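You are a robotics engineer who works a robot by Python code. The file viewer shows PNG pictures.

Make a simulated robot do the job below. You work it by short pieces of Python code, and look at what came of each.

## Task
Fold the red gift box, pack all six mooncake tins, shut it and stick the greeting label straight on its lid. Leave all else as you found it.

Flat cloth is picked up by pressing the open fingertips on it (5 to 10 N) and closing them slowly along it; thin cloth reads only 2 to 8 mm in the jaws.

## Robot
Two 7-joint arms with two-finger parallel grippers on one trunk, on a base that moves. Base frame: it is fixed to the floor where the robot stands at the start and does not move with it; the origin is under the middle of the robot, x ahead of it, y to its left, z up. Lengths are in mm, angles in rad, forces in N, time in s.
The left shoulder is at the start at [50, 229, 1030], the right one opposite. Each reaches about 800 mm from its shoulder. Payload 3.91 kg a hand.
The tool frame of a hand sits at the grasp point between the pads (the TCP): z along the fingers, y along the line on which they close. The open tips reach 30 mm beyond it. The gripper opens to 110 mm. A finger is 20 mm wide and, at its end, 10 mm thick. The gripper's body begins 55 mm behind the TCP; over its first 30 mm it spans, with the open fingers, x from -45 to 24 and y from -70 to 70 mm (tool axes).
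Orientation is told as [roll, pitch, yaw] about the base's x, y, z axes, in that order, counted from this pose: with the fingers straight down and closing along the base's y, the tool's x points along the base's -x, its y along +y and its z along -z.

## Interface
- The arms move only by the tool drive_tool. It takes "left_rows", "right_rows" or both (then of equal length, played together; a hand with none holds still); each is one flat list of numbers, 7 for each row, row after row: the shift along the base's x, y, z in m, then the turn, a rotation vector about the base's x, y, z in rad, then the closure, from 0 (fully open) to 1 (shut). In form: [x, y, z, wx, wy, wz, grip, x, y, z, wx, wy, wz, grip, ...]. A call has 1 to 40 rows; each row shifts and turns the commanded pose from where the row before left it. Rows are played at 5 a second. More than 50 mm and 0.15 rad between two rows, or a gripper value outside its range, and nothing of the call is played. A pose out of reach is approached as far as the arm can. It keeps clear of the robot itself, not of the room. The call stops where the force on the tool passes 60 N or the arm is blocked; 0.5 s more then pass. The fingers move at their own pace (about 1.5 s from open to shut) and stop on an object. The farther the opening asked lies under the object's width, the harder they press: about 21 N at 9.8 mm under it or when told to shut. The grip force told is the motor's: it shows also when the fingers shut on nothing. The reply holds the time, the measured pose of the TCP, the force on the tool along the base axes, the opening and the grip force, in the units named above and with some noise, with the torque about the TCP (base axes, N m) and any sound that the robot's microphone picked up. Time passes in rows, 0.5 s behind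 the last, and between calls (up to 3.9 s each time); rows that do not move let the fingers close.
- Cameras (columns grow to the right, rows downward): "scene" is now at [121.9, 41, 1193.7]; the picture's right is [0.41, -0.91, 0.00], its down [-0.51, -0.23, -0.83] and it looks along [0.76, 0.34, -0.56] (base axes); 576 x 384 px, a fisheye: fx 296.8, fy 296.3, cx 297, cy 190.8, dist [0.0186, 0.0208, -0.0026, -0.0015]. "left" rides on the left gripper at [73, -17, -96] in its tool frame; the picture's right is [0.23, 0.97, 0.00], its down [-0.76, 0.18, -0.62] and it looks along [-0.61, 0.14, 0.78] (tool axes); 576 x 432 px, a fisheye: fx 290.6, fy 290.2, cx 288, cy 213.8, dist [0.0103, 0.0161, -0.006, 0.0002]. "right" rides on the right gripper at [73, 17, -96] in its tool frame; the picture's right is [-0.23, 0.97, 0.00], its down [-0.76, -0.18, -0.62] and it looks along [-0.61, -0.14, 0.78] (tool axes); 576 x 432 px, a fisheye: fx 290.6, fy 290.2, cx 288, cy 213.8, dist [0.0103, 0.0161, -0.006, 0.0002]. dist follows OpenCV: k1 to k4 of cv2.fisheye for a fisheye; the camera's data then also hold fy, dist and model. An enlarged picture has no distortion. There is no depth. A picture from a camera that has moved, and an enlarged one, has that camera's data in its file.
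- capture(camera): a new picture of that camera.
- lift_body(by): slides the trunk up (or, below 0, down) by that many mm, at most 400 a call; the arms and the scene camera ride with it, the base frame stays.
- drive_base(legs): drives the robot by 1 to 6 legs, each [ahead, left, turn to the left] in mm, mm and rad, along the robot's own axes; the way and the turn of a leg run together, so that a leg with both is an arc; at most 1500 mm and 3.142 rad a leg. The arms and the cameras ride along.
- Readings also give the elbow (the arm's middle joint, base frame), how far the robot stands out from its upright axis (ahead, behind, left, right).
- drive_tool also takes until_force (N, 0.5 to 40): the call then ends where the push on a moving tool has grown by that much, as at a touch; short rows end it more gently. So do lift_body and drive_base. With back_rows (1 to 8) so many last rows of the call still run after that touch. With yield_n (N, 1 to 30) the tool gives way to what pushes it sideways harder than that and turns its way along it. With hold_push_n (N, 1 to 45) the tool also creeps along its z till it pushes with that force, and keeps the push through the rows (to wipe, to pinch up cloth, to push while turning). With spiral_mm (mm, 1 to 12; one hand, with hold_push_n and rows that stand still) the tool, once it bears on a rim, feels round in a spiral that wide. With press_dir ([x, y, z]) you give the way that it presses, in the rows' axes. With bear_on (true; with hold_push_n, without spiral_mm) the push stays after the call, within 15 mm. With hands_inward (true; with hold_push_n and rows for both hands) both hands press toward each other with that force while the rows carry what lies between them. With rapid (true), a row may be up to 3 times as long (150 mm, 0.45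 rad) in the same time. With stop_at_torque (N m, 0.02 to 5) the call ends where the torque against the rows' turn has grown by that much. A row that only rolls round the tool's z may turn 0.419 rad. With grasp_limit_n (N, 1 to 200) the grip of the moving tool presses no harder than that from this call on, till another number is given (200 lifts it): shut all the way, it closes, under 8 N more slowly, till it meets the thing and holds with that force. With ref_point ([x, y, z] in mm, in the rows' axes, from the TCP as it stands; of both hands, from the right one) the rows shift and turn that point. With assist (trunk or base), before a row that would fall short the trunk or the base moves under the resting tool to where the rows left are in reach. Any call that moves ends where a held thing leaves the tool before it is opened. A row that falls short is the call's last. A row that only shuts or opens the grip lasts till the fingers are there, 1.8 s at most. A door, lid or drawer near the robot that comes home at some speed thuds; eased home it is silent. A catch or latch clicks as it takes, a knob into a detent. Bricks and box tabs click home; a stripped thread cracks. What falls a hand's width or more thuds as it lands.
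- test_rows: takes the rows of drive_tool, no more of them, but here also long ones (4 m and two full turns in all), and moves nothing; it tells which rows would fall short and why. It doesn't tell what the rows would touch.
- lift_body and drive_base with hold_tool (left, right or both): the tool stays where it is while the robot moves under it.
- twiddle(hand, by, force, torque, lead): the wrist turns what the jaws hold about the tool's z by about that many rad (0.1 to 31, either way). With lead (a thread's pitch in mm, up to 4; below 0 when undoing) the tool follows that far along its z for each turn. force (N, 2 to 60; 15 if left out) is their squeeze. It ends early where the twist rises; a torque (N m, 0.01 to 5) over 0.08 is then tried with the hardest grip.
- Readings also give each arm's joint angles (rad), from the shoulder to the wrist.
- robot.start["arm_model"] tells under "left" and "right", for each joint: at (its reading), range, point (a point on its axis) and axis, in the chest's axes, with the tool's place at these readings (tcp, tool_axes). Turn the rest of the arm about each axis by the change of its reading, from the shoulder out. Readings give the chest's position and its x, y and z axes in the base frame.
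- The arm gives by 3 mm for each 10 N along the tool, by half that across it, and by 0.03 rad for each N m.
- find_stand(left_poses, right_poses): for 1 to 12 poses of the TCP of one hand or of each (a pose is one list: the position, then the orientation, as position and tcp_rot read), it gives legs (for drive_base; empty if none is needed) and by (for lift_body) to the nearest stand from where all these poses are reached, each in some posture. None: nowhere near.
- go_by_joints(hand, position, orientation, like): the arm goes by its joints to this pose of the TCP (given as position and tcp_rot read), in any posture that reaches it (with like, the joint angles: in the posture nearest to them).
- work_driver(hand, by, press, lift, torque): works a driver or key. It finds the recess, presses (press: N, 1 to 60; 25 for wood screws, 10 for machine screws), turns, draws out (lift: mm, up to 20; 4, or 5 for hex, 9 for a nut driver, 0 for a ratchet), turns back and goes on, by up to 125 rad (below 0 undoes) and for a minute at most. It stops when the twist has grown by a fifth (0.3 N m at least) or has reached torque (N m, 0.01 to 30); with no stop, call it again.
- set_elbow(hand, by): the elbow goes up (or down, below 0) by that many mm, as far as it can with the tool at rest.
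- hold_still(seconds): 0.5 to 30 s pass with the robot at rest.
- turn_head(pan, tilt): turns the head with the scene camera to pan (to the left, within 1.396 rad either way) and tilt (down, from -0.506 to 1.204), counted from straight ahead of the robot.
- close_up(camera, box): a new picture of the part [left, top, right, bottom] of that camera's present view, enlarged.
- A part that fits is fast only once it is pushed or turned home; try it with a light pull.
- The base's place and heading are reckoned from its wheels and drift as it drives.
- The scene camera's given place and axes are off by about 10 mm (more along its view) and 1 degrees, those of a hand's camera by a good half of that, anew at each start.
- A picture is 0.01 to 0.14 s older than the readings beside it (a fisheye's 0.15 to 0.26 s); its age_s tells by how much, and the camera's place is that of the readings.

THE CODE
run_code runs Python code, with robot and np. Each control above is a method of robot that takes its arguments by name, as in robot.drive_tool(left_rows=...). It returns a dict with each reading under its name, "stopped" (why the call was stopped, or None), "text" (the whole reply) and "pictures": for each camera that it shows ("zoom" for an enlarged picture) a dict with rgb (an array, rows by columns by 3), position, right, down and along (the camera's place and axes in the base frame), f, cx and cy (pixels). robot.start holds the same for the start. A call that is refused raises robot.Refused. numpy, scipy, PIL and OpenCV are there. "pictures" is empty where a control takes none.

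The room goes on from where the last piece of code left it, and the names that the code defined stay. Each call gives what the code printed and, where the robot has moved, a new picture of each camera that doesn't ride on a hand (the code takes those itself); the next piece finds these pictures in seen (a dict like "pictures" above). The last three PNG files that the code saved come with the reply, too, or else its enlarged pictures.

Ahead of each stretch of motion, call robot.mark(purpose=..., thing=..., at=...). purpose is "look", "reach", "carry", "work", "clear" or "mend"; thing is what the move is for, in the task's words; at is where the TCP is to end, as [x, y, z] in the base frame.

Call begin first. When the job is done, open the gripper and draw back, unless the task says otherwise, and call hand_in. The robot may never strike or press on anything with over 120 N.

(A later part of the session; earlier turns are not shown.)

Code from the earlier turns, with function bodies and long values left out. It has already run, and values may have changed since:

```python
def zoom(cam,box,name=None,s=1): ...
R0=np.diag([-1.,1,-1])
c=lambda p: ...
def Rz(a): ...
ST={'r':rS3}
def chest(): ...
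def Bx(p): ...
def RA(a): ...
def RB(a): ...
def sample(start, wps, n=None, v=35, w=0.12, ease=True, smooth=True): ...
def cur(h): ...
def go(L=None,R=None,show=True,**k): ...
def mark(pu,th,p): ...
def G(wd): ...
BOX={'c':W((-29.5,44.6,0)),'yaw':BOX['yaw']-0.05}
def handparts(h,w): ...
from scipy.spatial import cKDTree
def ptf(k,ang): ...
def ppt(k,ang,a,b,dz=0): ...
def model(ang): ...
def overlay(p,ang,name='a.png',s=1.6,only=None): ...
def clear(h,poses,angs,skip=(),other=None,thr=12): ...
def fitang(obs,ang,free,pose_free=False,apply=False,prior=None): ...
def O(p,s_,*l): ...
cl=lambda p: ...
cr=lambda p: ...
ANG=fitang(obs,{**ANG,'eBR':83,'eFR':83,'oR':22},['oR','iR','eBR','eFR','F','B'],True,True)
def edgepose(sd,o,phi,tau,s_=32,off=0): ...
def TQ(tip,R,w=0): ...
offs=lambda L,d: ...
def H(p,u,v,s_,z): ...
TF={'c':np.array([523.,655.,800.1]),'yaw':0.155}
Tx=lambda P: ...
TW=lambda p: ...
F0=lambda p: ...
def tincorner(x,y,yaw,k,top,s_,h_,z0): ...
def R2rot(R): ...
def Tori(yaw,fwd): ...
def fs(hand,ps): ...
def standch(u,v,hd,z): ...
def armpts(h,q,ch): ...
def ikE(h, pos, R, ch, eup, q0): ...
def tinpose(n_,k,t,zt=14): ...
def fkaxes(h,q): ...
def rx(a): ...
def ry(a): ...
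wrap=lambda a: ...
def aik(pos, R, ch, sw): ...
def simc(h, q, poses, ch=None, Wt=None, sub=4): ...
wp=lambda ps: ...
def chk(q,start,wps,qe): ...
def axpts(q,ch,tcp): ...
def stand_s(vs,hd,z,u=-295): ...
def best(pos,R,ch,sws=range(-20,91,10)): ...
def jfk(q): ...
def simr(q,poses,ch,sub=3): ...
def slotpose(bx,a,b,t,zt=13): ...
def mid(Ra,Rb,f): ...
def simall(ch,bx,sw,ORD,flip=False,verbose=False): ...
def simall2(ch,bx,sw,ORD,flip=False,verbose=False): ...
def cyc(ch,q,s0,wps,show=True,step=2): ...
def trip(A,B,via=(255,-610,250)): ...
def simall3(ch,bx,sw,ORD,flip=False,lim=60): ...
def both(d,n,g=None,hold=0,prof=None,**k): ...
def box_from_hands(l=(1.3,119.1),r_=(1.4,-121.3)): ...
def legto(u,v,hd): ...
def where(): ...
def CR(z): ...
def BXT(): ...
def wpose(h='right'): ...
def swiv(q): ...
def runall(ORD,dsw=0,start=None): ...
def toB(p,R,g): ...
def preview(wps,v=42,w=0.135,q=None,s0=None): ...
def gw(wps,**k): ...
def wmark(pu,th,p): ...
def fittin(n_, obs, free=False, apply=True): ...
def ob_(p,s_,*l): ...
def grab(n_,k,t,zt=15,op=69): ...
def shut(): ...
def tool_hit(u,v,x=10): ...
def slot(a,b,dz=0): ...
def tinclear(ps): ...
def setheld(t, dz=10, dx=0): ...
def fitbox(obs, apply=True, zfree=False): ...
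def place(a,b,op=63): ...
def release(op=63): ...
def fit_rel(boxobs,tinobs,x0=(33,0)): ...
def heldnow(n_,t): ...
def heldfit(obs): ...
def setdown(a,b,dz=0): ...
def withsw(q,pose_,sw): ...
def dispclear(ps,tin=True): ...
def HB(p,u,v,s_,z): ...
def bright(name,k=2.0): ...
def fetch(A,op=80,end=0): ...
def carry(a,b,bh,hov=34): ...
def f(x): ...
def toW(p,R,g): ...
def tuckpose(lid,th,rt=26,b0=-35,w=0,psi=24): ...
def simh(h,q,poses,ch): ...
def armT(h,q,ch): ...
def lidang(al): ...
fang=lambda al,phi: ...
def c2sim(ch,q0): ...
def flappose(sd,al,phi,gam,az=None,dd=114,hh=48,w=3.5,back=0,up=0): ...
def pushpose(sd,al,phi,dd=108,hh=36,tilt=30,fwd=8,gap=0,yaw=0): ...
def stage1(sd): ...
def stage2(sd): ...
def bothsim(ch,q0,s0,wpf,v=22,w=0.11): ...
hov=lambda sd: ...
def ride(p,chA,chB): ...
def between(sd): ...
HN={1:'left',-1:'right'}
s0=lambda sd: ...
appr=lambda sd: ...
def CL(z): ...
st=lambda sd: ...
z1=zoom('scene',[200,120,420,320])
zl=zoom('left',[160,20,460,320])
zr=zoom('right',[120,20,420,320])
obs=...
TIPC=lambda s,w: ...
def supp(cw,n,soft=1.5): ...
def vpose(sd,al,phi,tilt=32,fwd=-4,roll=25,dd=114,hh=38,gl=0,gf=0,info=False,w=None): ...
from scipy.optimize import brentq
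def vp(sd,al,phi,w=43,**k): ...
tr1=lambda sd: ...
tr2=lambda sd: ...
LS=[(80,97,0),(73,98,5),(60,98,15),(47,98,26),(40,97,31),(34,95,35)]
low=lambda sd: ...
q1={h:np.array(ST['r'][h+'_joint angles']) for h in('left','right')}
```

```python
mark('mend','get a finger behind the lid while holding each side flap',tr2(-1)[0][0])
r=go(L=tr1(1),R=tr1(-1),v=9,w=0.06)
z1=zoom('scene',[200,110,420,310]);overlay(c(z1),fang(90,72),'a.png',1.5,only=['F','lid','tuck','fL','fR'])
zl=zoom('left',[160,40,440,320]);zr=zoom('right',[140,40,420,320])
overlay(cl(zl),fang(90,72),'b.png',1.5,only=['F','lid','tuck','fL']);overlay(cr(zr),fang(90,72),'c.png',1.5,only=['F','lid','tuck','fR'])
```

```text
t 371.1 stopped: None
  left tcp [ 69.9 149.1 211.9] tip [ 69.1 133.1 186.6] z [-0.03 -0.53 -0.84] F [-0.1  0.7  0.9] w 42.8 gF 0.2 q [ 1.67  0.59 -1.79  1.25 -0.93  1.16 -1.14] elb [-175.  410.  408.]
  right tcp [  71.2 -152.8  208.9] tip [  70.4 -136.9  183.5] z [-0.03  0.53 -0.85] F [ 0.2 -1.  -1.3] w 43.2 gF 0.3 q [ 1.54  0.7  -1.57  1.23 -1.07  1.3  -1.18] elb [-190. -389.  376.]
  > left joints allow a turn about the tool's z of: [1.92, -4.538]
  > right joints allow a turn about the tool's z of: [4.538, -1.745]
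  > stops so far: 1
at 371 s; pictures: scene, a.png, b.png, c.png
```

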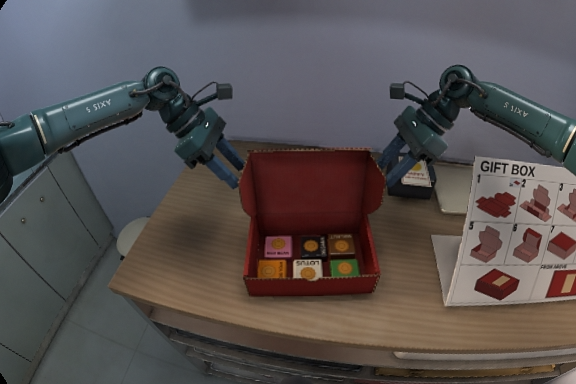

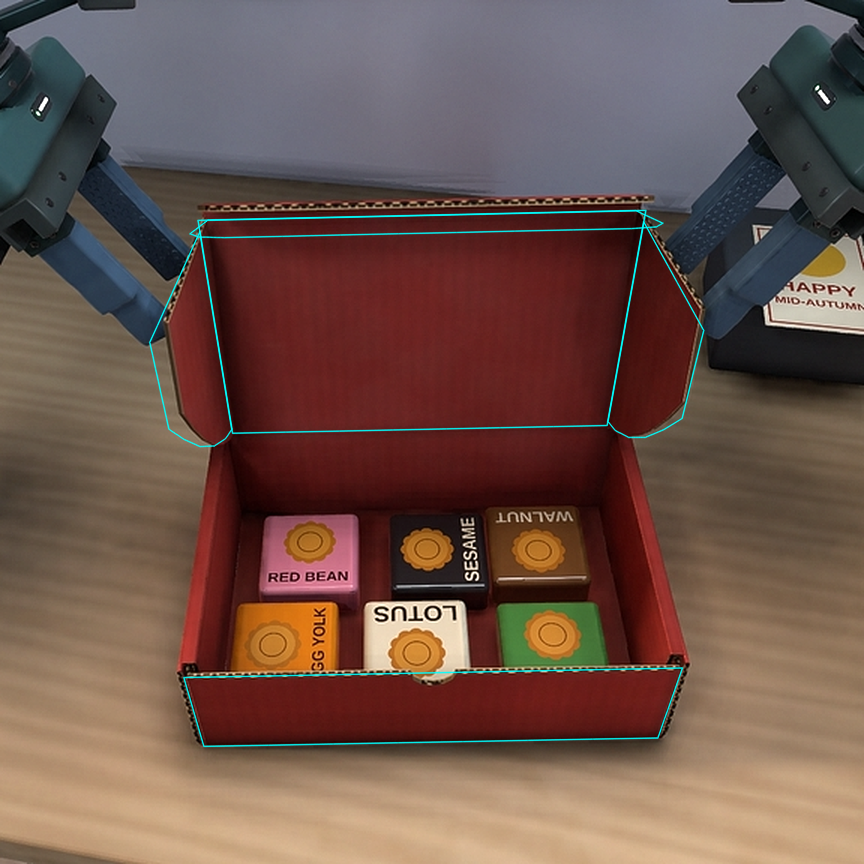

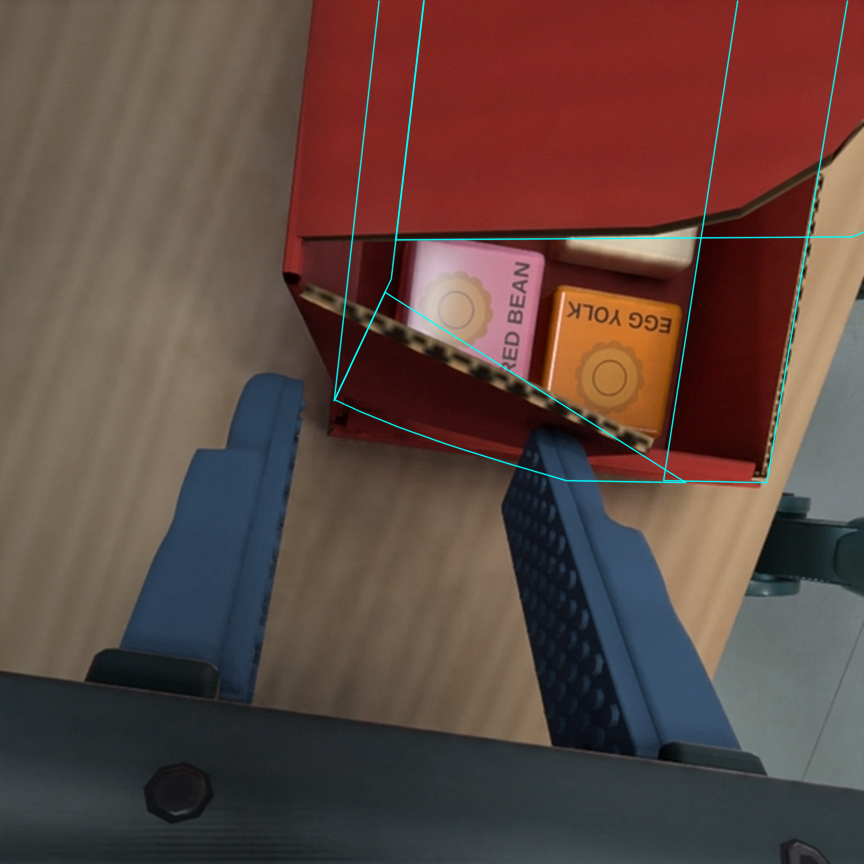

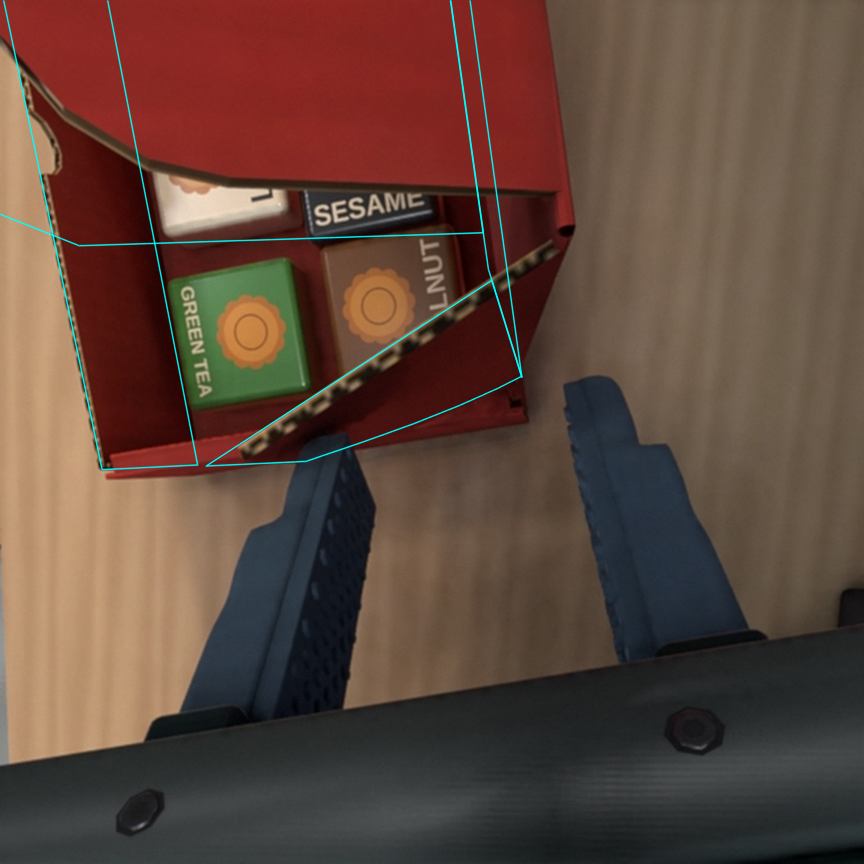

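```python
obs=O(z1,1.5,('F',-152.5,121.5,0,183,675),('F',-152.5,-121.5,0,680,665),('F',-80,121.5,-1.4,205,745),('F',-80,-121.5,-1.4,656,737),('tuck',376,0,0,428,202),('fL',280,177,0,167,320),('fR',280,-177,0,701,313))
obs+=O(CL(zl),1.5,('fL',280,177,0,648,446),('F',-152.5,121.5,0,765,476),('fL',301,114,0,302,291),('lid',308,108,0,297,237))+O(CR(zr),1.5,('fR',280,-177,0,243,451),('F',-152.5,-121.5,0,104,468),('fR',301,-114,0,553,246),('lid',308,-108,0,562,191))
A=fitang(obs,fang(95,72),['lid','tuck','fL','fR'],pose_free=True,apply=True)
for sd in(1,-1):
    p,R,g=cur(HN[sd]);w=110*(1-g);Rl,tl=ptf('lid',A)
    for s in(1,-1): print(sd,s,(Rl.T@(p+R@[9,s*w/2,30]-tl)-[152.5,0,1.4]).round(1))
WV=53
tr2=lambda sd:[vp(sd,95.5,73,w=WV,roll=8,gl=10,fwd=-4),vp(sd,95,82,w=WV,roll=22,gl=8,fwd=-7),vp(sd,88,94,w=WV,roll=22,fwd=-6)]
low=lambda sd:[vp(sd,a,f_,w=WV,roll=22,fwd=fw) for a,f_,fw in LS]
for x in tr2(-1)+low(-1)[:1]: print(x[0].round(0),[(x[0]+x[1]@[9,s*WV/2,30]).round(0) for s in(1,-1)])
p,R,g=cur('right');print([(p+R@[9,s*43/2,30]).round(0) for s in(1,-1)])
vp(-1,34,95,w=WV,roll=22,fwd=35,info=True)
q1={h:np.array(ST['r'][h+'_joint angles']) for h in('left','right')}
q2=bothsim(chest(),q1,lambda sd:cur(HN[sd]),lambda sd:tr2(sd)+low(sd))
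```

```text
{'lid': -1.9, 'tuck': 60.1, 'fL': 78.8, 'fR': 71.4, 'da': 1.6, 'db': 2.2, 'mrad': -2.5} [-4. -1. -3.  0. -6. -0. -3.  0. -7.  0. -5.  3. -4. -3.  7.  1. -4. 12.
  2.  5.  1.  3.  4. -1. -0. -5.  6. 10.  4. 11.]
1 1 [114.2 124.7  44.7]
1 -1 [117.2 122.3   1.9]
-1 1 [ 114.3 -130.    -0.2]
-1 -1 [ 111.2 -132.6   42.6]
[  81. -149.  213.] [array([ 105., -122.,  193.]), array([  52., -129.,  192.])]
[  83. -135.  214.] [array([ 102., -103.,  196.]), array([  52., -120.,  192.])]
[  60. -126.  210.] [array([ 79., -94., 192.]), array([  29., -111.,  187.])]
[  42. -123.  204.] [array([ 63., -92., 189.]), array([  14., -108.,  178.])]
[array([  90., -130.,  188.]), array([  47., -133.,  188.])]
al 34 w 4.1 lid contact d,b [ 112. -114.   -0.] z [ 0.49  0.53 -0.69] z.n -0.30 tcp [ -22. -137.  157.]
al 34 w 75.3 lid contact d,b [102. -86.  -0.] z [ 0.49  0.53 -0.69] z.n -0.30 tcp [ -36. -119.  126.]
al 34 w 53.0 lid contact d,b [105. -95.  -0.] z [ 0.49  0.53 -0.69] z.n -0.30 tcp [ -32. -125.  136.]
hh 48.993499802976615
al 34 w 53.0 lid contact d,b [105. -95.  -0.] z [ 0.49  0.53 -0.69] z.n -0.30 tcp [ -32. -125.  136.]
   left 12 err 2 margin 0.43(j4) card 518 [ 1.53  0.91 -1.94  2.09 -2.36  0.54 -0.54] E [255. 462. -15.] W [ 370.  203. -117.] 
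   right 12 err 1 margin 0.42(j4) card 108 [ 1.32  1.07 -1.69  2.09 -2.17  0.58 -0.88] E [ 209. -492.  -44.] W [ 368. -248. -117.] hand-dispenser 141@0 hand-card 37@0
at 371 s; pictures: none, as the robot has not moved
```

```python
mark('work','press the side flaps in and lower the lid',low(-1)[-1][0])
r=go(L=tr2(1)[:2],R=tr2(-1)[:2],v=7,w=0.07,show=False)
r=go(L=tr2(1)[2:]+low(1)[:2],R=tr2(-1)[2:]+low(-1)[:2],v=9,w=0.06)
z1=zoom('scene',[200,120,420,320]);overlay(c(z1),fang(73,98),'a.png',1.5,only=['F','lid','tuck','fL','fR'])
zl=zoom('left',[160,40,440,320]);zr=zoom('right',[140,40,420,320])
overlay(cl(zl),fang(73,98),'b.png',1.5,only=['F','lid','tuck','fL']);overlay(cr(zr),fang(73,98),'c.png',1.5,only=['F','lid','tuck','fR']);print(low(1)[1][0])
```

```text
t 375.1 stopped: None
  left tcp [ 30.1 126.1 205.4] tip [ 32.4 110.3 180.1] z [ 0.08 -0.53 -0.84] F [ 5.5  9.6 15.1] w 51.2 gF 0.0 q [ 1.7   0.7  -1.82  1.56 -1.09  0.96 -1.29] elb [-198.  434.  413.]
  right tcp [  29.4 -126.3  204.3] tip [  31.7 -110.5  178.9] z [ 0.07  0.53 -0.85] F [  3.2 -10.4  11.8] w 52.2 gF 0.0 q [ 1.54  0.81 -1.57  1.57 -1.22  1.12 -1.32] elb [-215. -419.  373.]
  > left joints allow a turn about the tool's z of: [1.745, -4.712]
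  > right joints allow a turn about the tool's z of: [4.712, -1.745]
  > stops so far: 1
[ 27.54204719 122.10333569 197.70800752]
at 375 s; pictures: scene, a.png, b.png, c.png
```

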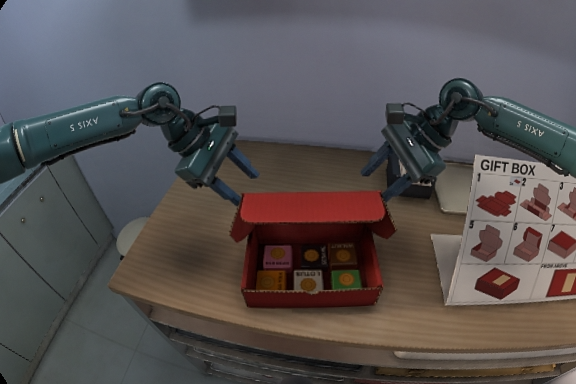

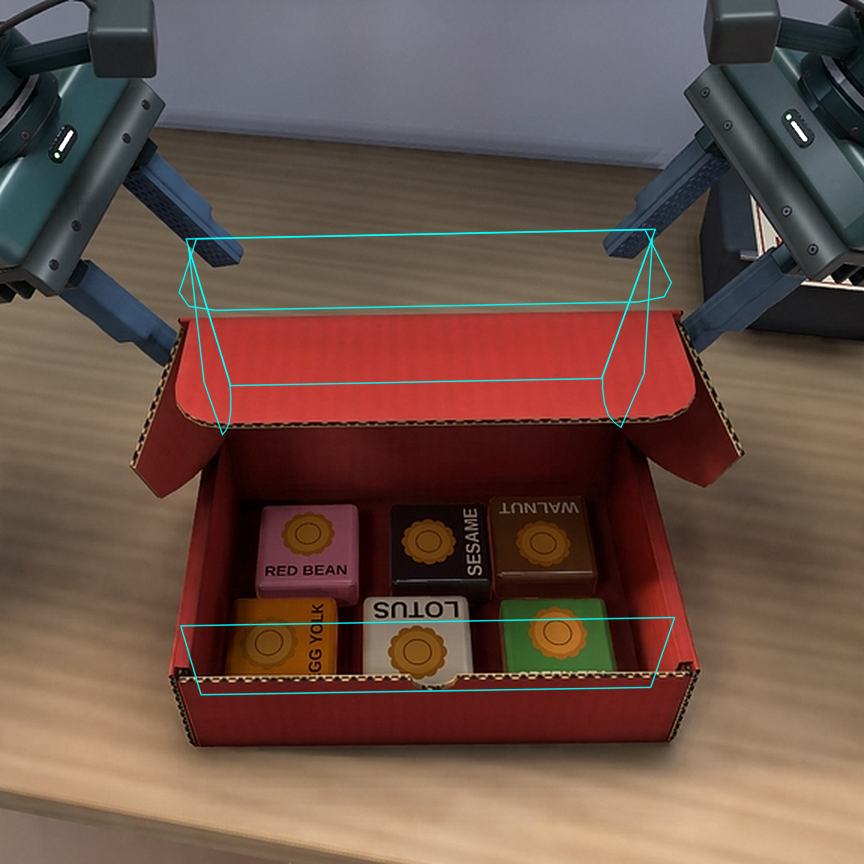

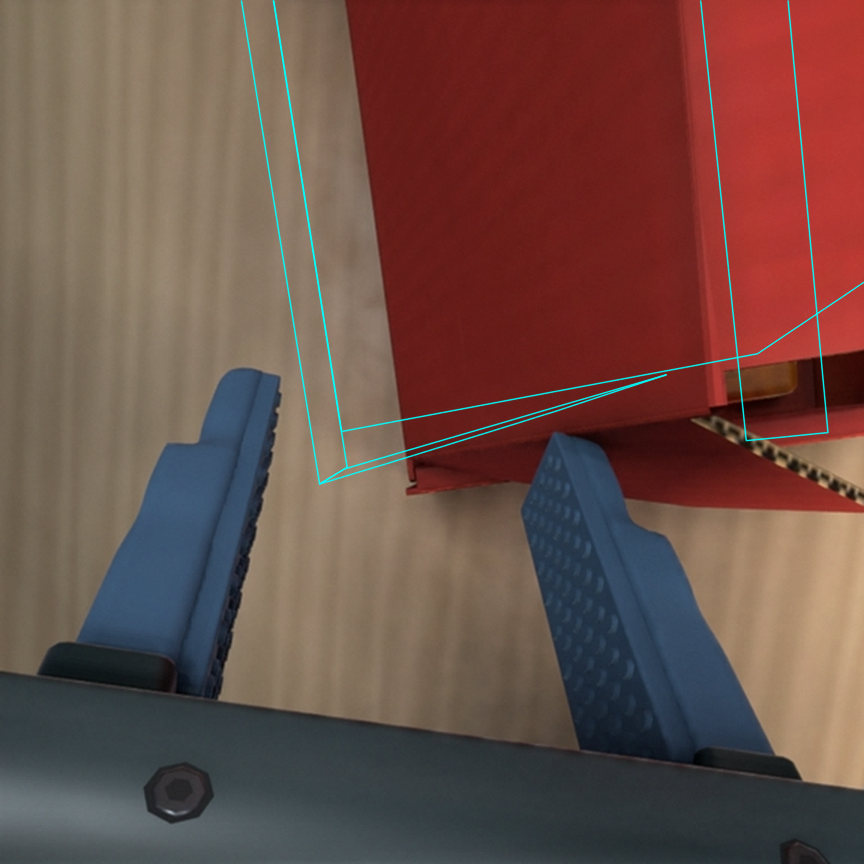

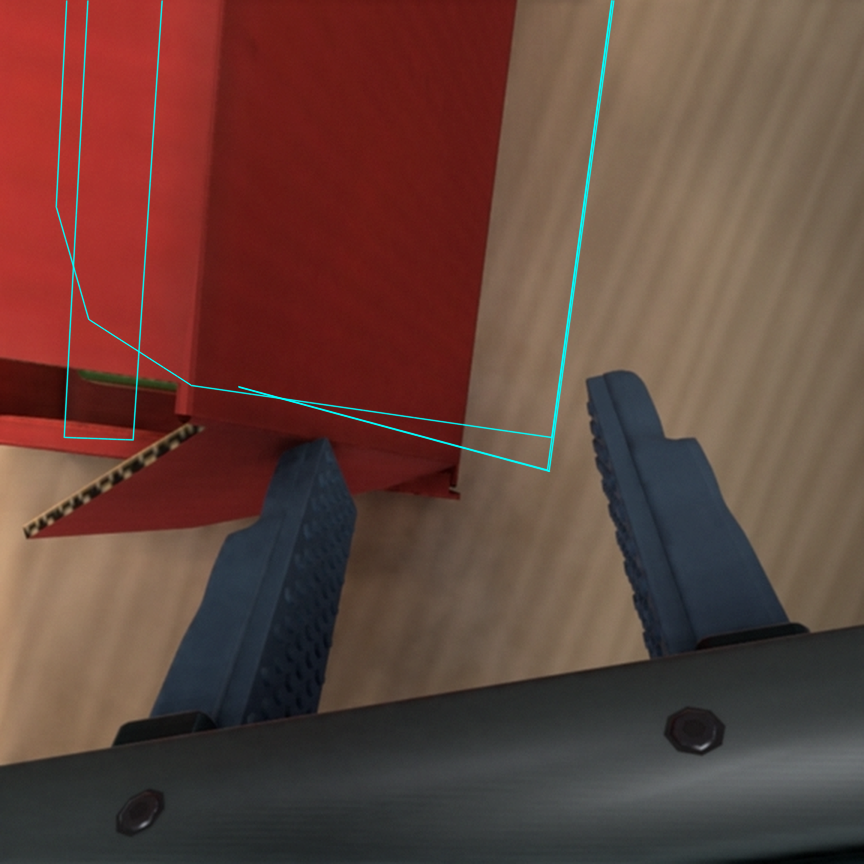

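```python
obs=O(z1,1.5,('F',-152.5,121.5,0,175,677),('F',-152.5,-121.5,0,692,672),('F',-80,121.5,-1.4,197,745),('F',-80,-121.5,-1.4,668,742),('tuck',376,0,0,436,422),('fL',280,177,0,133,466),('fR',280,-177,0,741,455),('fL',220,177,0,160,497),('fR',220,-177,0,708,486),('lid',308,113,0,180,320),('lid',308,-113,0,681,312))
obs+=O(CL(zl),1.5,('fL',301,114,0,697,421),('lid',308,113,0,712,412),('B',152.5,121.5,0,409,490))+O(CR(zr),1.5,('fR',280,-177,0,27,533),('fR',301,-114,0,200,429),('lid',308,-113,0,187,415),('B',152.5,-121.5,0,458,495))
A=fitang(obs,fang(65,58),['lid','tuck','fL','fR'],pose_free=True,apply=True)
for sd in(1,-1):
    p,R,g=cur(HN[sd]);w=110*(1-g);Rl,tl=ptf('lid',A)
    for s in(1,-1): print(sd,s,(Rl.T@(p+R@[9,s*w/2,30]-tl)-[152.5,0,1.4]).round(1))
za=zoom('left',[280,180,370,260],'a.png',1.5);bright('a.png',2.2);zb=zoom('right',[220,180,310,260],'b.png',1.5);bright('b.png',2.2)
zc=zoom('scene',[225,205,285,265],'c.png',1.5);bright('c.png',2.2)
```

```text
{'lid': 27.8, 'tuck': 57.5, 'fL': 71.2, 'fR': 63.7, 'da': -30.8, 'db': 0.2, 'mrad': -15.9} [-6.  3. -6.  7. -6.  4. -7.  7. -8. -0. -2.  5. -2.  5. -0.  2. -4.  3.
 -6.  4. -4.  7. -7. -4.  6. -3. -7.  2.  0.  4.  9.  2. -1. 10.  0. -8.]
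1 1 [113.1 112.1  -1. ]
1 -1 [105.7  95.8 -50.9]
-1 1 [103.5 -93.8 -52.5]
-1 -1 [ 111.  -111.5   -3.1]
at 375 s; pictures: a.png, b.png, c.png
```

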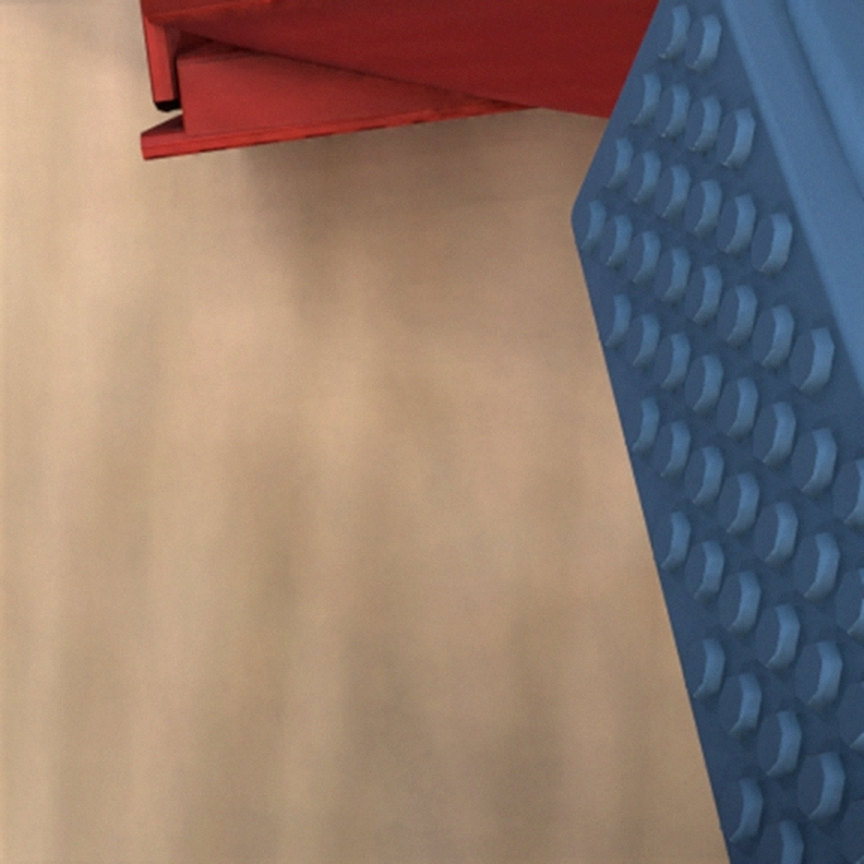

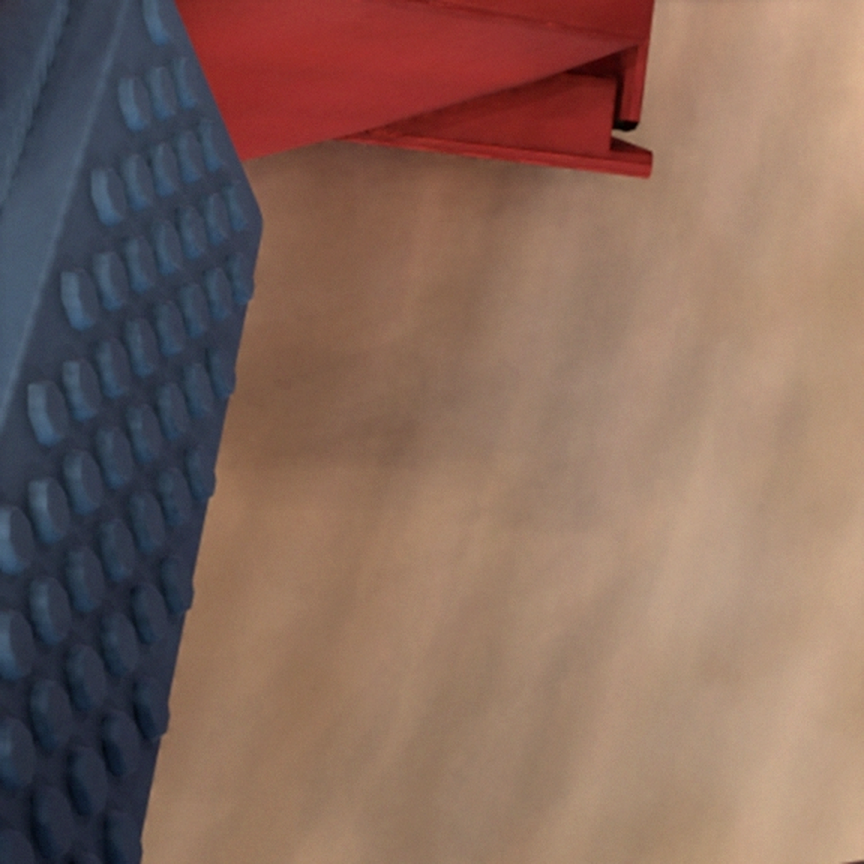

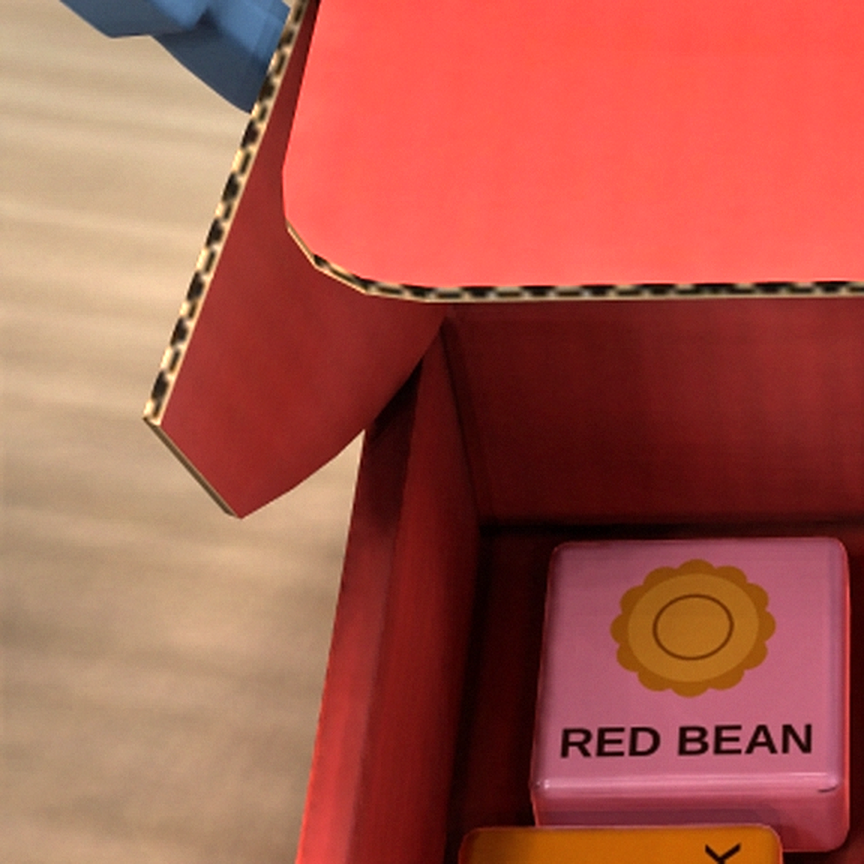

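```python
print(Tx(BOX['c']),np.degrees(BOX['yaw']-TF['yaw']),'card corner',Bx(TW((250,-717,267))).round(0))
WV=70
def vq(sd,al,phi,roll,dd=84,tilt=28,fwd=None,w=WV,info=False,**k):
    fwd=(90-al)*0.72-6 if fwd is None else fwd
    hh=brentq(lambda h:110*(1-vpose(sd,al,phi,hh=h,roll=roll,dd=dd,tilt=tilt,fwd=fwd,**k)[2])-w,3,90)
    if info: print('phi',phi,'roll',roll,'hh %.0f'%hh,end=' ')
    p,R,_=vpose(sd,al,phi,hh=hh,roll=roll,dd=dd,tilt=tilt,fwd=fwd,info=info,**k)
    if info and sd<0: dispclear([toW(p,R,0)],False)
    return p,R,G(w)
for ph,ro in((50,56),(55,54),(60,52),(70,48),(80,45),(90,43),(98,43)): vq(-1,76,ph,ro,info=True)
for al in(60,47,34): vq(-1,al,97,43,info=True,dd=95)
```

```text
[ 154.62343471 -440.08692571    0.        ] 7.338339023331541 card corner [  59. -287.  267.]
phi 50 roll 56 hh 58 al 76 w 70.0 lid contact d,b [105. -99.  -0.] z [ 0.06  0.47 -0.88] z.n -0.15 tcp [  45. -143.  186.]
hand-dispenser 187@0 hand-card 21@0
phi 55 roll 54 hh 56 al 76 w 70.0 lid contact d,b [104. -95.   0.] z [ 0.06  0.47 -0.88] z.n -0.15 tcp [  44. -139.  185.]
hand-dispenser 190@0 hand-card 25@0
phi 60 roll 52 hh 55 al 76 w 70.0 lid contact d,b [103. -92.   0.] z [ 0.06  0.47 -0.88] z.n -0.15 tcp [  43. -136.  184.]
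hand-dispenser 193@0 hand-card 29@0
phi 70 roll 48 hh 53 al 76 w 70.0 lid contact d,b [100. -86.  -0.] z [ 0.06  0.47 -0.88] z.n -0.15 tcp [  42. -129.  182.]
hand-dispenser 194@0 hand-card 38@0
phi 80 roll 45 hh 53 al 76 w 70.0 lid contact d,b [ 98. -80.   0.] z [ 0.06  0.47 -0.88] z.n -0.15 tcp [  40. -121.  181.]
hand-dispenser 196@0 hand-card 47@0
phi 90 roll 43 hh 53 al 76 w 70.0 lid contact d,b [ 97. -72.   0.] z [ 0.06  0.47 -0.88] z.n -0.15 tcp [  40. -113.  180.]
hand-dispenser 198@0 hand-card 56@0
phi 98 roll 43 hh 53 al 76 w 70.0 lid contact d,b [ 97. -65.   0.] z [ 0.06  0.47 -0.88] z.n -0.15 tcp [  40. -106.  180.]
hand-dispenser 200@0 hand-card 62@0
phi 97 roll 43 hh 54 al 60 w 70.0 lid contact d,b [104. -66.  -0.] z [ 0.24  0.47 -0.85] z.n -0.22 tcp [   9. -107.  172.]
hand-dispenser 225@0 hand-card 77@0
phi 97 roll 43 hh 55 al 47 w 70.0 lid contact d,b [100. -66.   0.] z [ 0.37  0.47 -0.8 ] z.n -0.27 tcp [  -8. -107.  152.]
hand-dispenser 234@0 hand-card 80@0
phi 97 roll 43 hh 55 al 34 w 70.0 lid contact d,b [ 97. -66.   0.] z [ 0.5   0.47 -0.73] z.n -0.33 tcp [ -20. -107.  129.]
hand-dispenser 237@0 hand-card 79@0
at 375 s; pictures: none, as the robot has not moved
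```

```python
WV=68
eo=lambda sd:[vq(sd,89,80,34,dd=110,w=56,tilt=30,fwd=3),vq(sd,86,60,49,dd=104,w=63,tilt=26,fwd=3),vq(sd,77,50,56,dd=87,w=WV,tilt=24,gf=3)]
pu=lambda sd:[vq(sd,76,ph,ro,dd=86,w=WV,tilt=24) for ph,ro in((62,51),(80,44),(98,41))]
q1={h:np.array(ST['r'][h+'_joint angles']) for h in('left','right')}
q2=bothsim(chest(),q1,lambda sd:cur(HN[sd]),lambda sd:eo(sd)+pu(sd)+[vq(sd,al,97,41,dd=95,w=WV,tilt=24) for al in(60,47,34)])
ps=sample(cur('right'),eo(-1),v=8,w=0.07)
for p,R,g in ps:
    w=110*(1-g);o=[]
    for al in(64,70,77):
        M=model(fang(al,62 if al==64 else 54));hp=handparts('right',w)
        o+=[cKDTree(np.vstack([M['fR'],M['lid'],M['tuck']])).query(hp[f]@R.T+p)[0].min()-1.4 for f in('f-','f+')]
    print([(p+R@[9,s*w/2,30]).round(0) for s in(-1,1)],np.round(o))
clear('right',pu(-1),[fang(76,ph) for ph in(62,80,98)],thr=25,other=pu(1))
```

```text
left 15 err 1 margin 0.36(j4) card 477 [ 1.59  0.79 -2.    2.15 -2.46  0.76 -0.65] E [282. 436.  -3.] W [ 349.  163. -109.] 
   right 14 err 1 margin 0.31(j4) card 115 [ 1.36  0.98 -1.74  2.2  -2.41  0.82 -0.88] E [ 233. -476.  -43.] W [ 342. -204. -109.] hand-dispenser 186@5 hand-card 26@5
[array([  36., -113.,  178.]), array([ 84., -94., 193.])] [-0. 52. -0. 41. -1. 27.]
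[array([  36., -117.,  182.]), array([ 83., -95., 199.])] [ 4. 53. -0. 41. -1. 27.]
[array([  36., -121.,  184.]), array([ 82., -95., 202.])] [ 8. 54. -0. 41. -0. 26.]
[array([  36., -125.,  183.]), array([ 81., -95., 202.])] [11. 53.  3. 41. -1. 25.]
[array([  35., -128.,  181.]), array([ 79., -95., 202.])] [14. 52.  5. 39.  0. 24.]
[array([  35., -132.,  180.]), array([ 78., -95., 201.])] [16. 50.  8. 37.  0. 22.]
[array([  35., -135.,  177.]), array([ 76., -95., 200.])] [19. 48. 10. 35.  2. 20.]
[array([  34., -139.,  175.]), array([ 74., -95., 198.])] [21. 45. 13. 33.  5. 18.]
[array([  32., -142.,  170.]), array([ 71., -97., 194.])] [22. 41. 13. 29.  6. 15.]
[array([  29., -146.,  163.]), array([ 67., -98., 188.])] [23. 35. 13. 23.  6.  9.]
[array([  25., -150.,  155.]), array([  63., -100.,  180.])] [23. 27. 13. 16.  6.  3.]
[array([  23., -152.,  151.]), array([  60., -101.,  176.])] [23. 23. 13. 12.  6. -0.]
   ('f+', 'lid') rows 0 - 2 min (0, -0.5)
   ('f+', 'tuck') rows 0 - 2 min (1, 9.6)
   ('f+', 'fR') rows 0 - 2 min (0, 7.8)
   ('f-', 'fR') rows 0 - 2 min (0, -0.2)
   ('body', 'lid') rows 0 - 2 min (2, 10.8)
   ('body', 'tuck') rows 0 - 2 min (2, 5.1)
   ('body', 'fR') rows 1 - 2 min (2, 17.1)
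at 375 s; pictures: none, as the robot has not moved
```

```python
mark('mend','ease off the splayed flaps and set the rear fingers on the lid',eo(-1)[-1][0])
r=go(L=eo(1),R=eo(-1),v=8,w=0.07)
print(eo(1)[-1][0])
z1=zoom('scene',[200,130,420,330]);overlay(c(z1),fang(77,52),'a.png',1.5,only=['F','lid','tuck','fL','fR'])
zl=zoom('left',[140,40,460,360]);zr=zoom('right',[120,40,440,360])
overlay(cl(zl),fang(77,52),'b.png',1.5,only=['F','lid','tuck','fL']);overlay(cr(zr),fang(77,52),'c.png',1.5,only=['F','lid','tuck','fR'])
```

```text
t 377.8 stopped: None
  left tcp [ 45.  137.7 179.3] tip [ 46.5 125.4 152. ] z [ 0.05 -0.41 -0.91] F [-1.1 -0.3 -0.1] w 67.3 gF 0.1 q [ 1.67  0.69 -1.81  1.6  -1.23  1.05 -1.77] elb [-169.  428.  401.]
  right tcp [  44.8 -139.1  182.3] tip [  46.2 -127.   154.9] z [ 0.05  0.4  -0.91] F [-0.2  0.6 -0.1] w 70.5 gF 0.0 q [ 1.54  0.82 -1.61  1.64 -1.34  1.18 -1.78] elb [-180. -424.  375.]
  > left joints allow a turn about the tool's z of: [1.222, -5.236]
  > right joints allow a turn about the tool's z of: [5.061, -1.222]
  > stops so far: 1
[ 47.7250674  143.29665297 188.9650987 ]
at 378 s; pictures: scene, a.png, b.png, c.png
```

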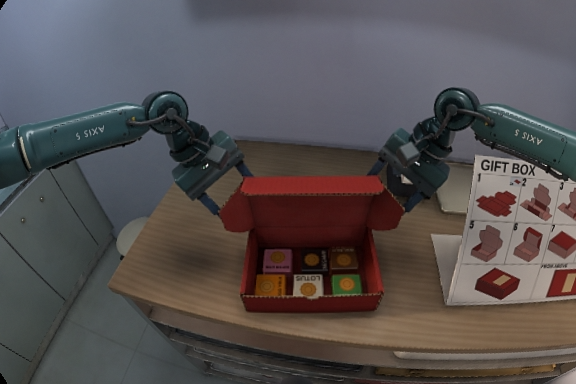

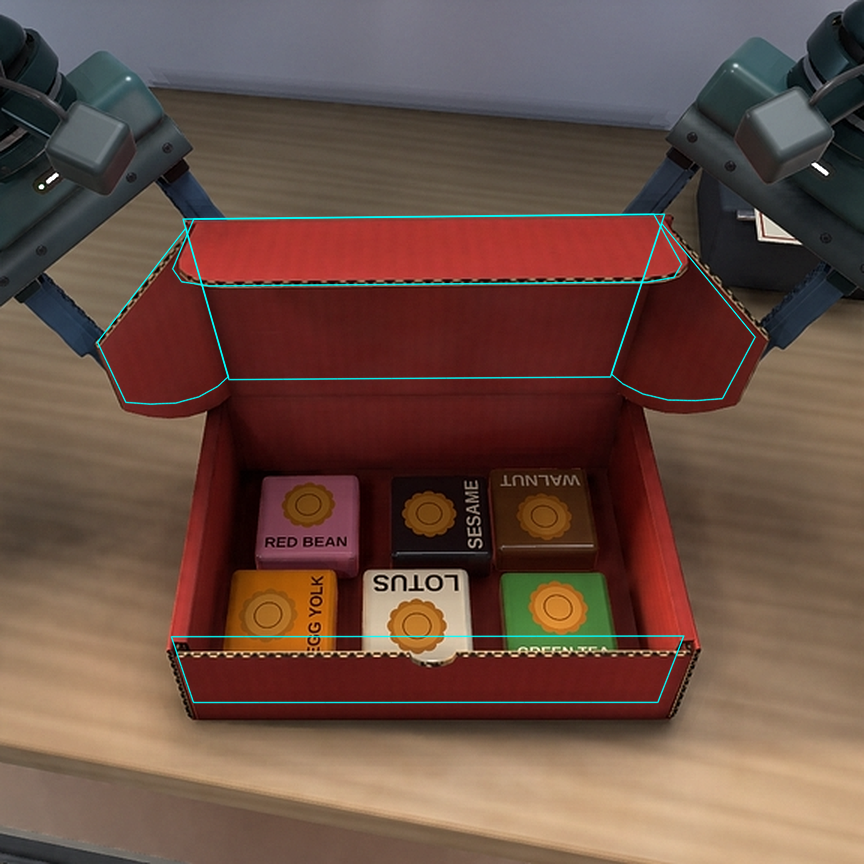

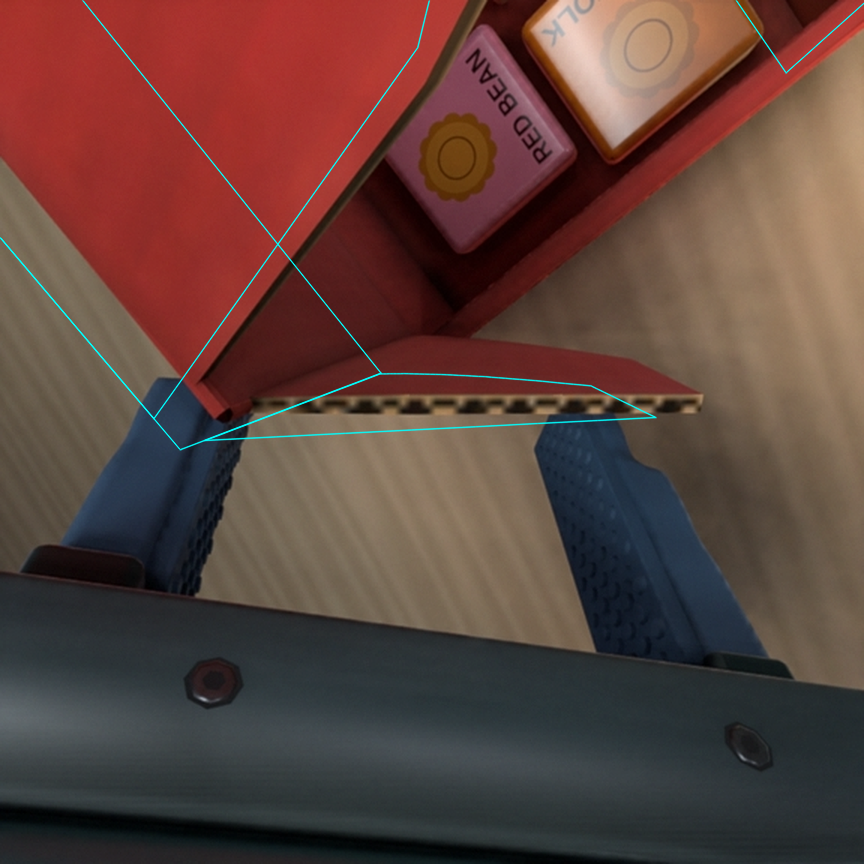

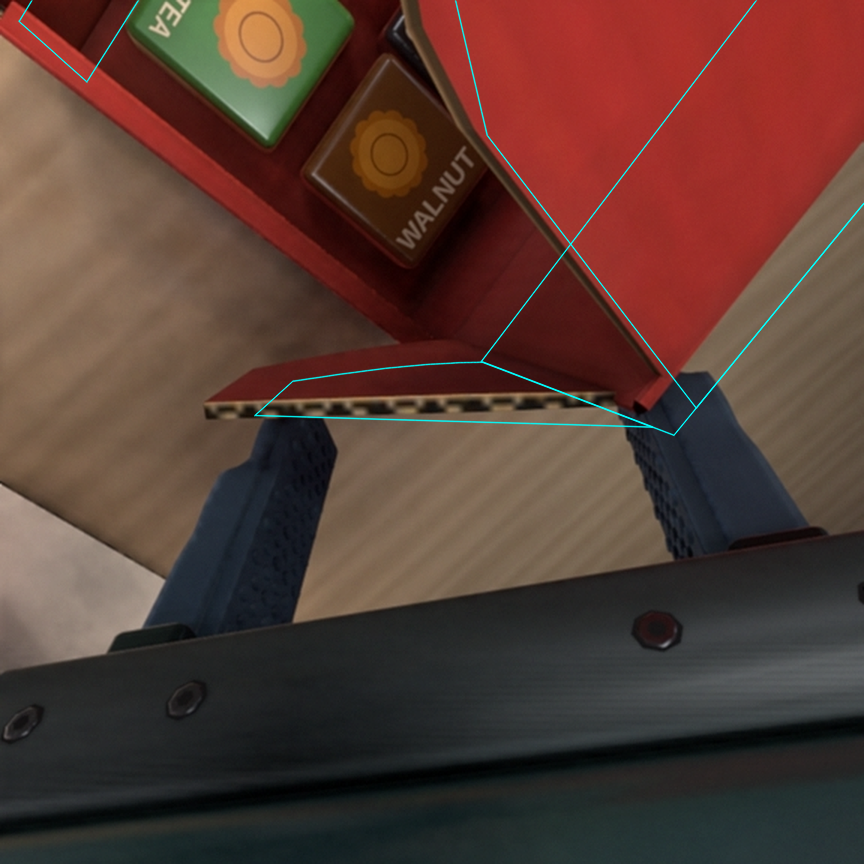

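```python
obs=O(z1,1.5,('F',-152.5,121.5,0,173,655),('F',-152.5,-121.5,0,693,654),('F',-80,121.5,-1.4,195,719),('F',-80,-121.5,-1.4,668,718),('tuck',376,0,0,432,281),('fL',280,177,0,100,346),('fR',280,-177,0,767,337),('fL',220,177,0,124,408),('fR',220,-177,0,737,404),('lid',308,113,0,184,220),('lid',308,-113,0,669,216))
obs+=O(CL(zl),1.5,('fL',301,114,0,253,406),('lid',308,113,0,225,416),('fL',280,177,0,701,404),('fL',220,177,1.4,634,360))+O(CR(zr),1.5,('fR',280,-177,0,206,411),('fR',301,-114,0,615,400),('lid',308,-113,0,641,405),('fR',220,-177,1.4,253,369))
A=fitang(obs,fang(77,52),['lid','tuck','fL','fR'],pose_free=True,apply=True)
def fing(A):
    for sd in(1,-1):
        p,R,g=cur(HN[sd]);w=ST['r'][HN[sd]+'_grip_width'];Rl,tl=ptf('lid',A)
        print(sd,[(Rl.T@(p+R@[9,s*w/2,30]-tl)-[152.5,0,1.4]).round(1) for s in(sd,-sd)])
fing(A);print(Tx(BOX['c']),np.degrees(BOX['yaw']-TF['yaw']))
```

```text
{'lid': 14.2, 'tuck': 56.9, 'fL': 49.9, 'fR': 48.5, 'da': -10.4, 'db': -0.2, 'mrad': 0.2} [ -5.   2.  -5.   2.  -5.   5.  -6.   6.  -5.  -0. -11.   5.  -1.   7.
  -5.   5.  -5.   3.  -4.   9.  -1.   8.  -7.  -2. -10.  -5.   8.  -4.
  -9.   6.   4.   1.  -0.  -1.   1.   0.   8.   2.]
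1 [array([ 76. , 146.3,  35.5]), array([92.7, 95.5, -5.3])]
-1 [array([  78.8, -148.9,   36.3]), array([ 95.8, -95.5,  -6.6])]
[ 144.30038571 -441.60879007    0.        ] 7.350616966248131
at 378 s; pictures: none, as the robot has not moved
```

```python
ANG['tuck']=58
WV=71
def vr(sd,al,phi,hh,dd=78,tilt=28,fwd=None,w=WV,info=False,**k):
    fwd=(90-al)*0.8-7 if fwd is None else fwd
    ro=brentq(lambda r_:110*(1-vpose(sd,al,phi,hh=hh,roll=r_,dd=dd,tilt=tilt,fwd=fwd,**k)[2])-w,15,65)
    if info: print('phi',phi,'roll %.0f'%ro,end=' ')
    p,R,_=vpose(sd,al,phi,hh=hh,roll=ro,dd=dd,tilt=tilt,fwd=fwd,info=info,**k)
    if info and sd<0: dispclear([toW(p,R,0)],False)
    return p,R,G(w)
PU=[(77,49,56,24,2.5),(76,60,56,27,1),(75,72,55,31,1),(74,85,54,35,1),(73,99,53,37,1)]
pu=lambda sd,info=False:[vr(sd,al,ph,hh,tilt=ti,gf=gf,gl=1.5,info=info) for al,ph,hh,ti,gf in PU]
pu(-1,True)
LO=[(66,99),(58,99),(52,98),(47,97)]
lo=lambda sd,info=False:[vr(sd,al,ph,53,tilt=37,gf=1,gl=1.5,info=info) for al,ph in LO]
clear('right',pu(-1),[fang(a,ph) for a,ph,*_ in PU],thr=25,other=pu(1))
clear('right',lo(-1),[fang(a,ph) for a,ph in LO],thr=25,other=lo(1))
q1={h:np.array(ST['r'][h+'_joint angles']) for h in('left','right')}
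q2=bothsim(chest(),q1,lambda sd:cur(HN[sd]),lambda sd:pu(sd)+lo(sd))
print(cur('left')[0],cur('right')[0])
```

```text
phi 49 roll 58 al 77 w 71.0 lid contact d,b [ 96. -96.  -2.] z [ 0.05  0.41 -0.91] z.n -0.15 tcp [  51. -140.  181.]
hand-dispenser 188@0 hand-card 28@0
phi 60 roll 50 al 76 w 71.0 lid contact d,b [ 95. -93.  -1.] z [ 0.07  0.45 -0.89] z.n -0.15 tcp [  45. -137.  178.]
hand-dispenser 195@0 hand-card 33@0
phi 72 roll 45 al 75 w 71.0 lid contact d,b [ 95. -89.  -2.] z [ 0.07  0.52 -0.85] z.n -0.15 tcp [  41. -131.  175.]
hand-dispenser 194@0 hand-card 37@0
phi 85 roll 43 al 74 w 71.0 lid contact d,b [ 96. -80.  -2.] z [ 0.08  0.57 -0.81] z.n -0.15 tcp [  38. -123.  173.]
hand-dispenser 194@0 hand-card 41@0
phi 99 roll 44 al 73 w 71.0 lid contact d,b [ 98. -68.  -2.] z [ 0.09  0.6  -0.79] z.n -0.14 tcp [  36. -111.  172.]
hand-dispenser 197@0 hand-card 47@0
   ('f+', 'lid') rows 0 - 4 min (1, 0.8)
   ('f+', 'tuck') rows 0 - 4 min (4, 11.2)
   ('f+', 'fR') rows 0 - 4 min (0, 6.6)
   ('f-', 'fR') rows 0 - 4 min (1, 0.7)
   ('body', 'lid') rows 0 - 4 min (4, 11.7)
   ('body', 'tuck') rows 1 - 4 min (4, 12.2)
   ('body', 'fR') rows 3 - 4 min (4, 17.6)
   ('f+', 'lid') rows 0 - 3 min (1, 1.3)
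   ('f+', 'tuck') rows 0 - 3 min (0, 12.4)
   ('f+', 'fR') rows 0 - 3 min (0, 13.4)
   ('f-', 'fR') rows 0 - 3 min (2, 1.2)
   ('body', 'lid') rows 0 - 3 min (1, 10.5)
   ('body', 'tuck') rows 0 - 3 min (1, 12.0)
   ('body', 'fR') rows 0 - 3 min (1, 15.9)
   ('f-', 'oR') rows 2 - 3 min (3, 11.4)
   ('f-', 'sR') rows 2 - 3 min (3, 11.4)
   ('f-', 'iR') rows 2 - 3 min (3, 11.9)
   ('f-', 'eFR') rows 3 - 3 min (3, 22.3)
   left 9 err 1 margin 0.48(j4) card 514 [ 1.55  0.9  -1.91  2.04 -1.94  0.49 -1.25] E [258. 459. -11.] W [ 387.  204. -106.] 
   right 9 err 1 margin 0.44(j4) card 95 [ 1.33  1.06 -1.66  2.07 -1.86  0.59 -1.45] E [ 213. -490.  -41.] W [ 379. -247. -106.] hand-dispenser 189@0 hand-card 28@0
[ 55.43854944 137.86422143 179.3       ] [  55.19441695 -138.94168602  182.3       ]
at 378 s; pictures: none, as the robot has not moved
```

```python
mark('work','press the side flaps in and lower the lid',lo(-1)[-1][0])
r=go(L=pu(1),R=pu(-1),v=7,w=0.06)
print(pu(1)[-1][0])
z1=zoom('scene',[200,130,420,330]);overlay(c(z1),fang(73,99),'a.png',1.5,only=['F','lid','tuck','fL','fR'])
zl=zoom('left',[140,20,480,360]);zr=zoom('right',[100,20,440,360])
overlay(cl(zl),fang(73,99),'b.png',1.5,only=['F','lid','tuck','fL']);overlay(cr(zr),fang(73,99),'c.png',1.5,only=['F','lid','tuck','fR'])
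```

```text
t 380.6 stopped: None
  left tcp [ 37.  111.8 173.5] tip [ 39.7  93.8 149.6] z [ 0.09 -0.6  -0.8 ] F [0.5 1.3 0.3] w 68.0 gF 1.1 q [ 1.57  0.77 -1.76  1.7  -1.2   0.83 -1.64] elb [-176.  449.  382.]
  right tcp [  36.7 -110.1  171.1] tip [ 39.4 -92.1 147.3] z [ 0.09  0.6  -0.79] F [ 0.3 -1.1  0.1] w 70.2 gF 0.2 q [ 1.41  0.9  -1.56  1.74 -1.29  0.94 -1.66] elb [-190. -443.  356.]
  > left joints allow a turn about the tool's z of: [1.396, -5.236]
  > right joints allow a turn about the tool's z of: [5.236, -1.396]
  > stops so far: 1
[ 36.41245619 110.59973435 171.96650322]
at 381 s; pictures: scene, a.png, b.png, c.png
```

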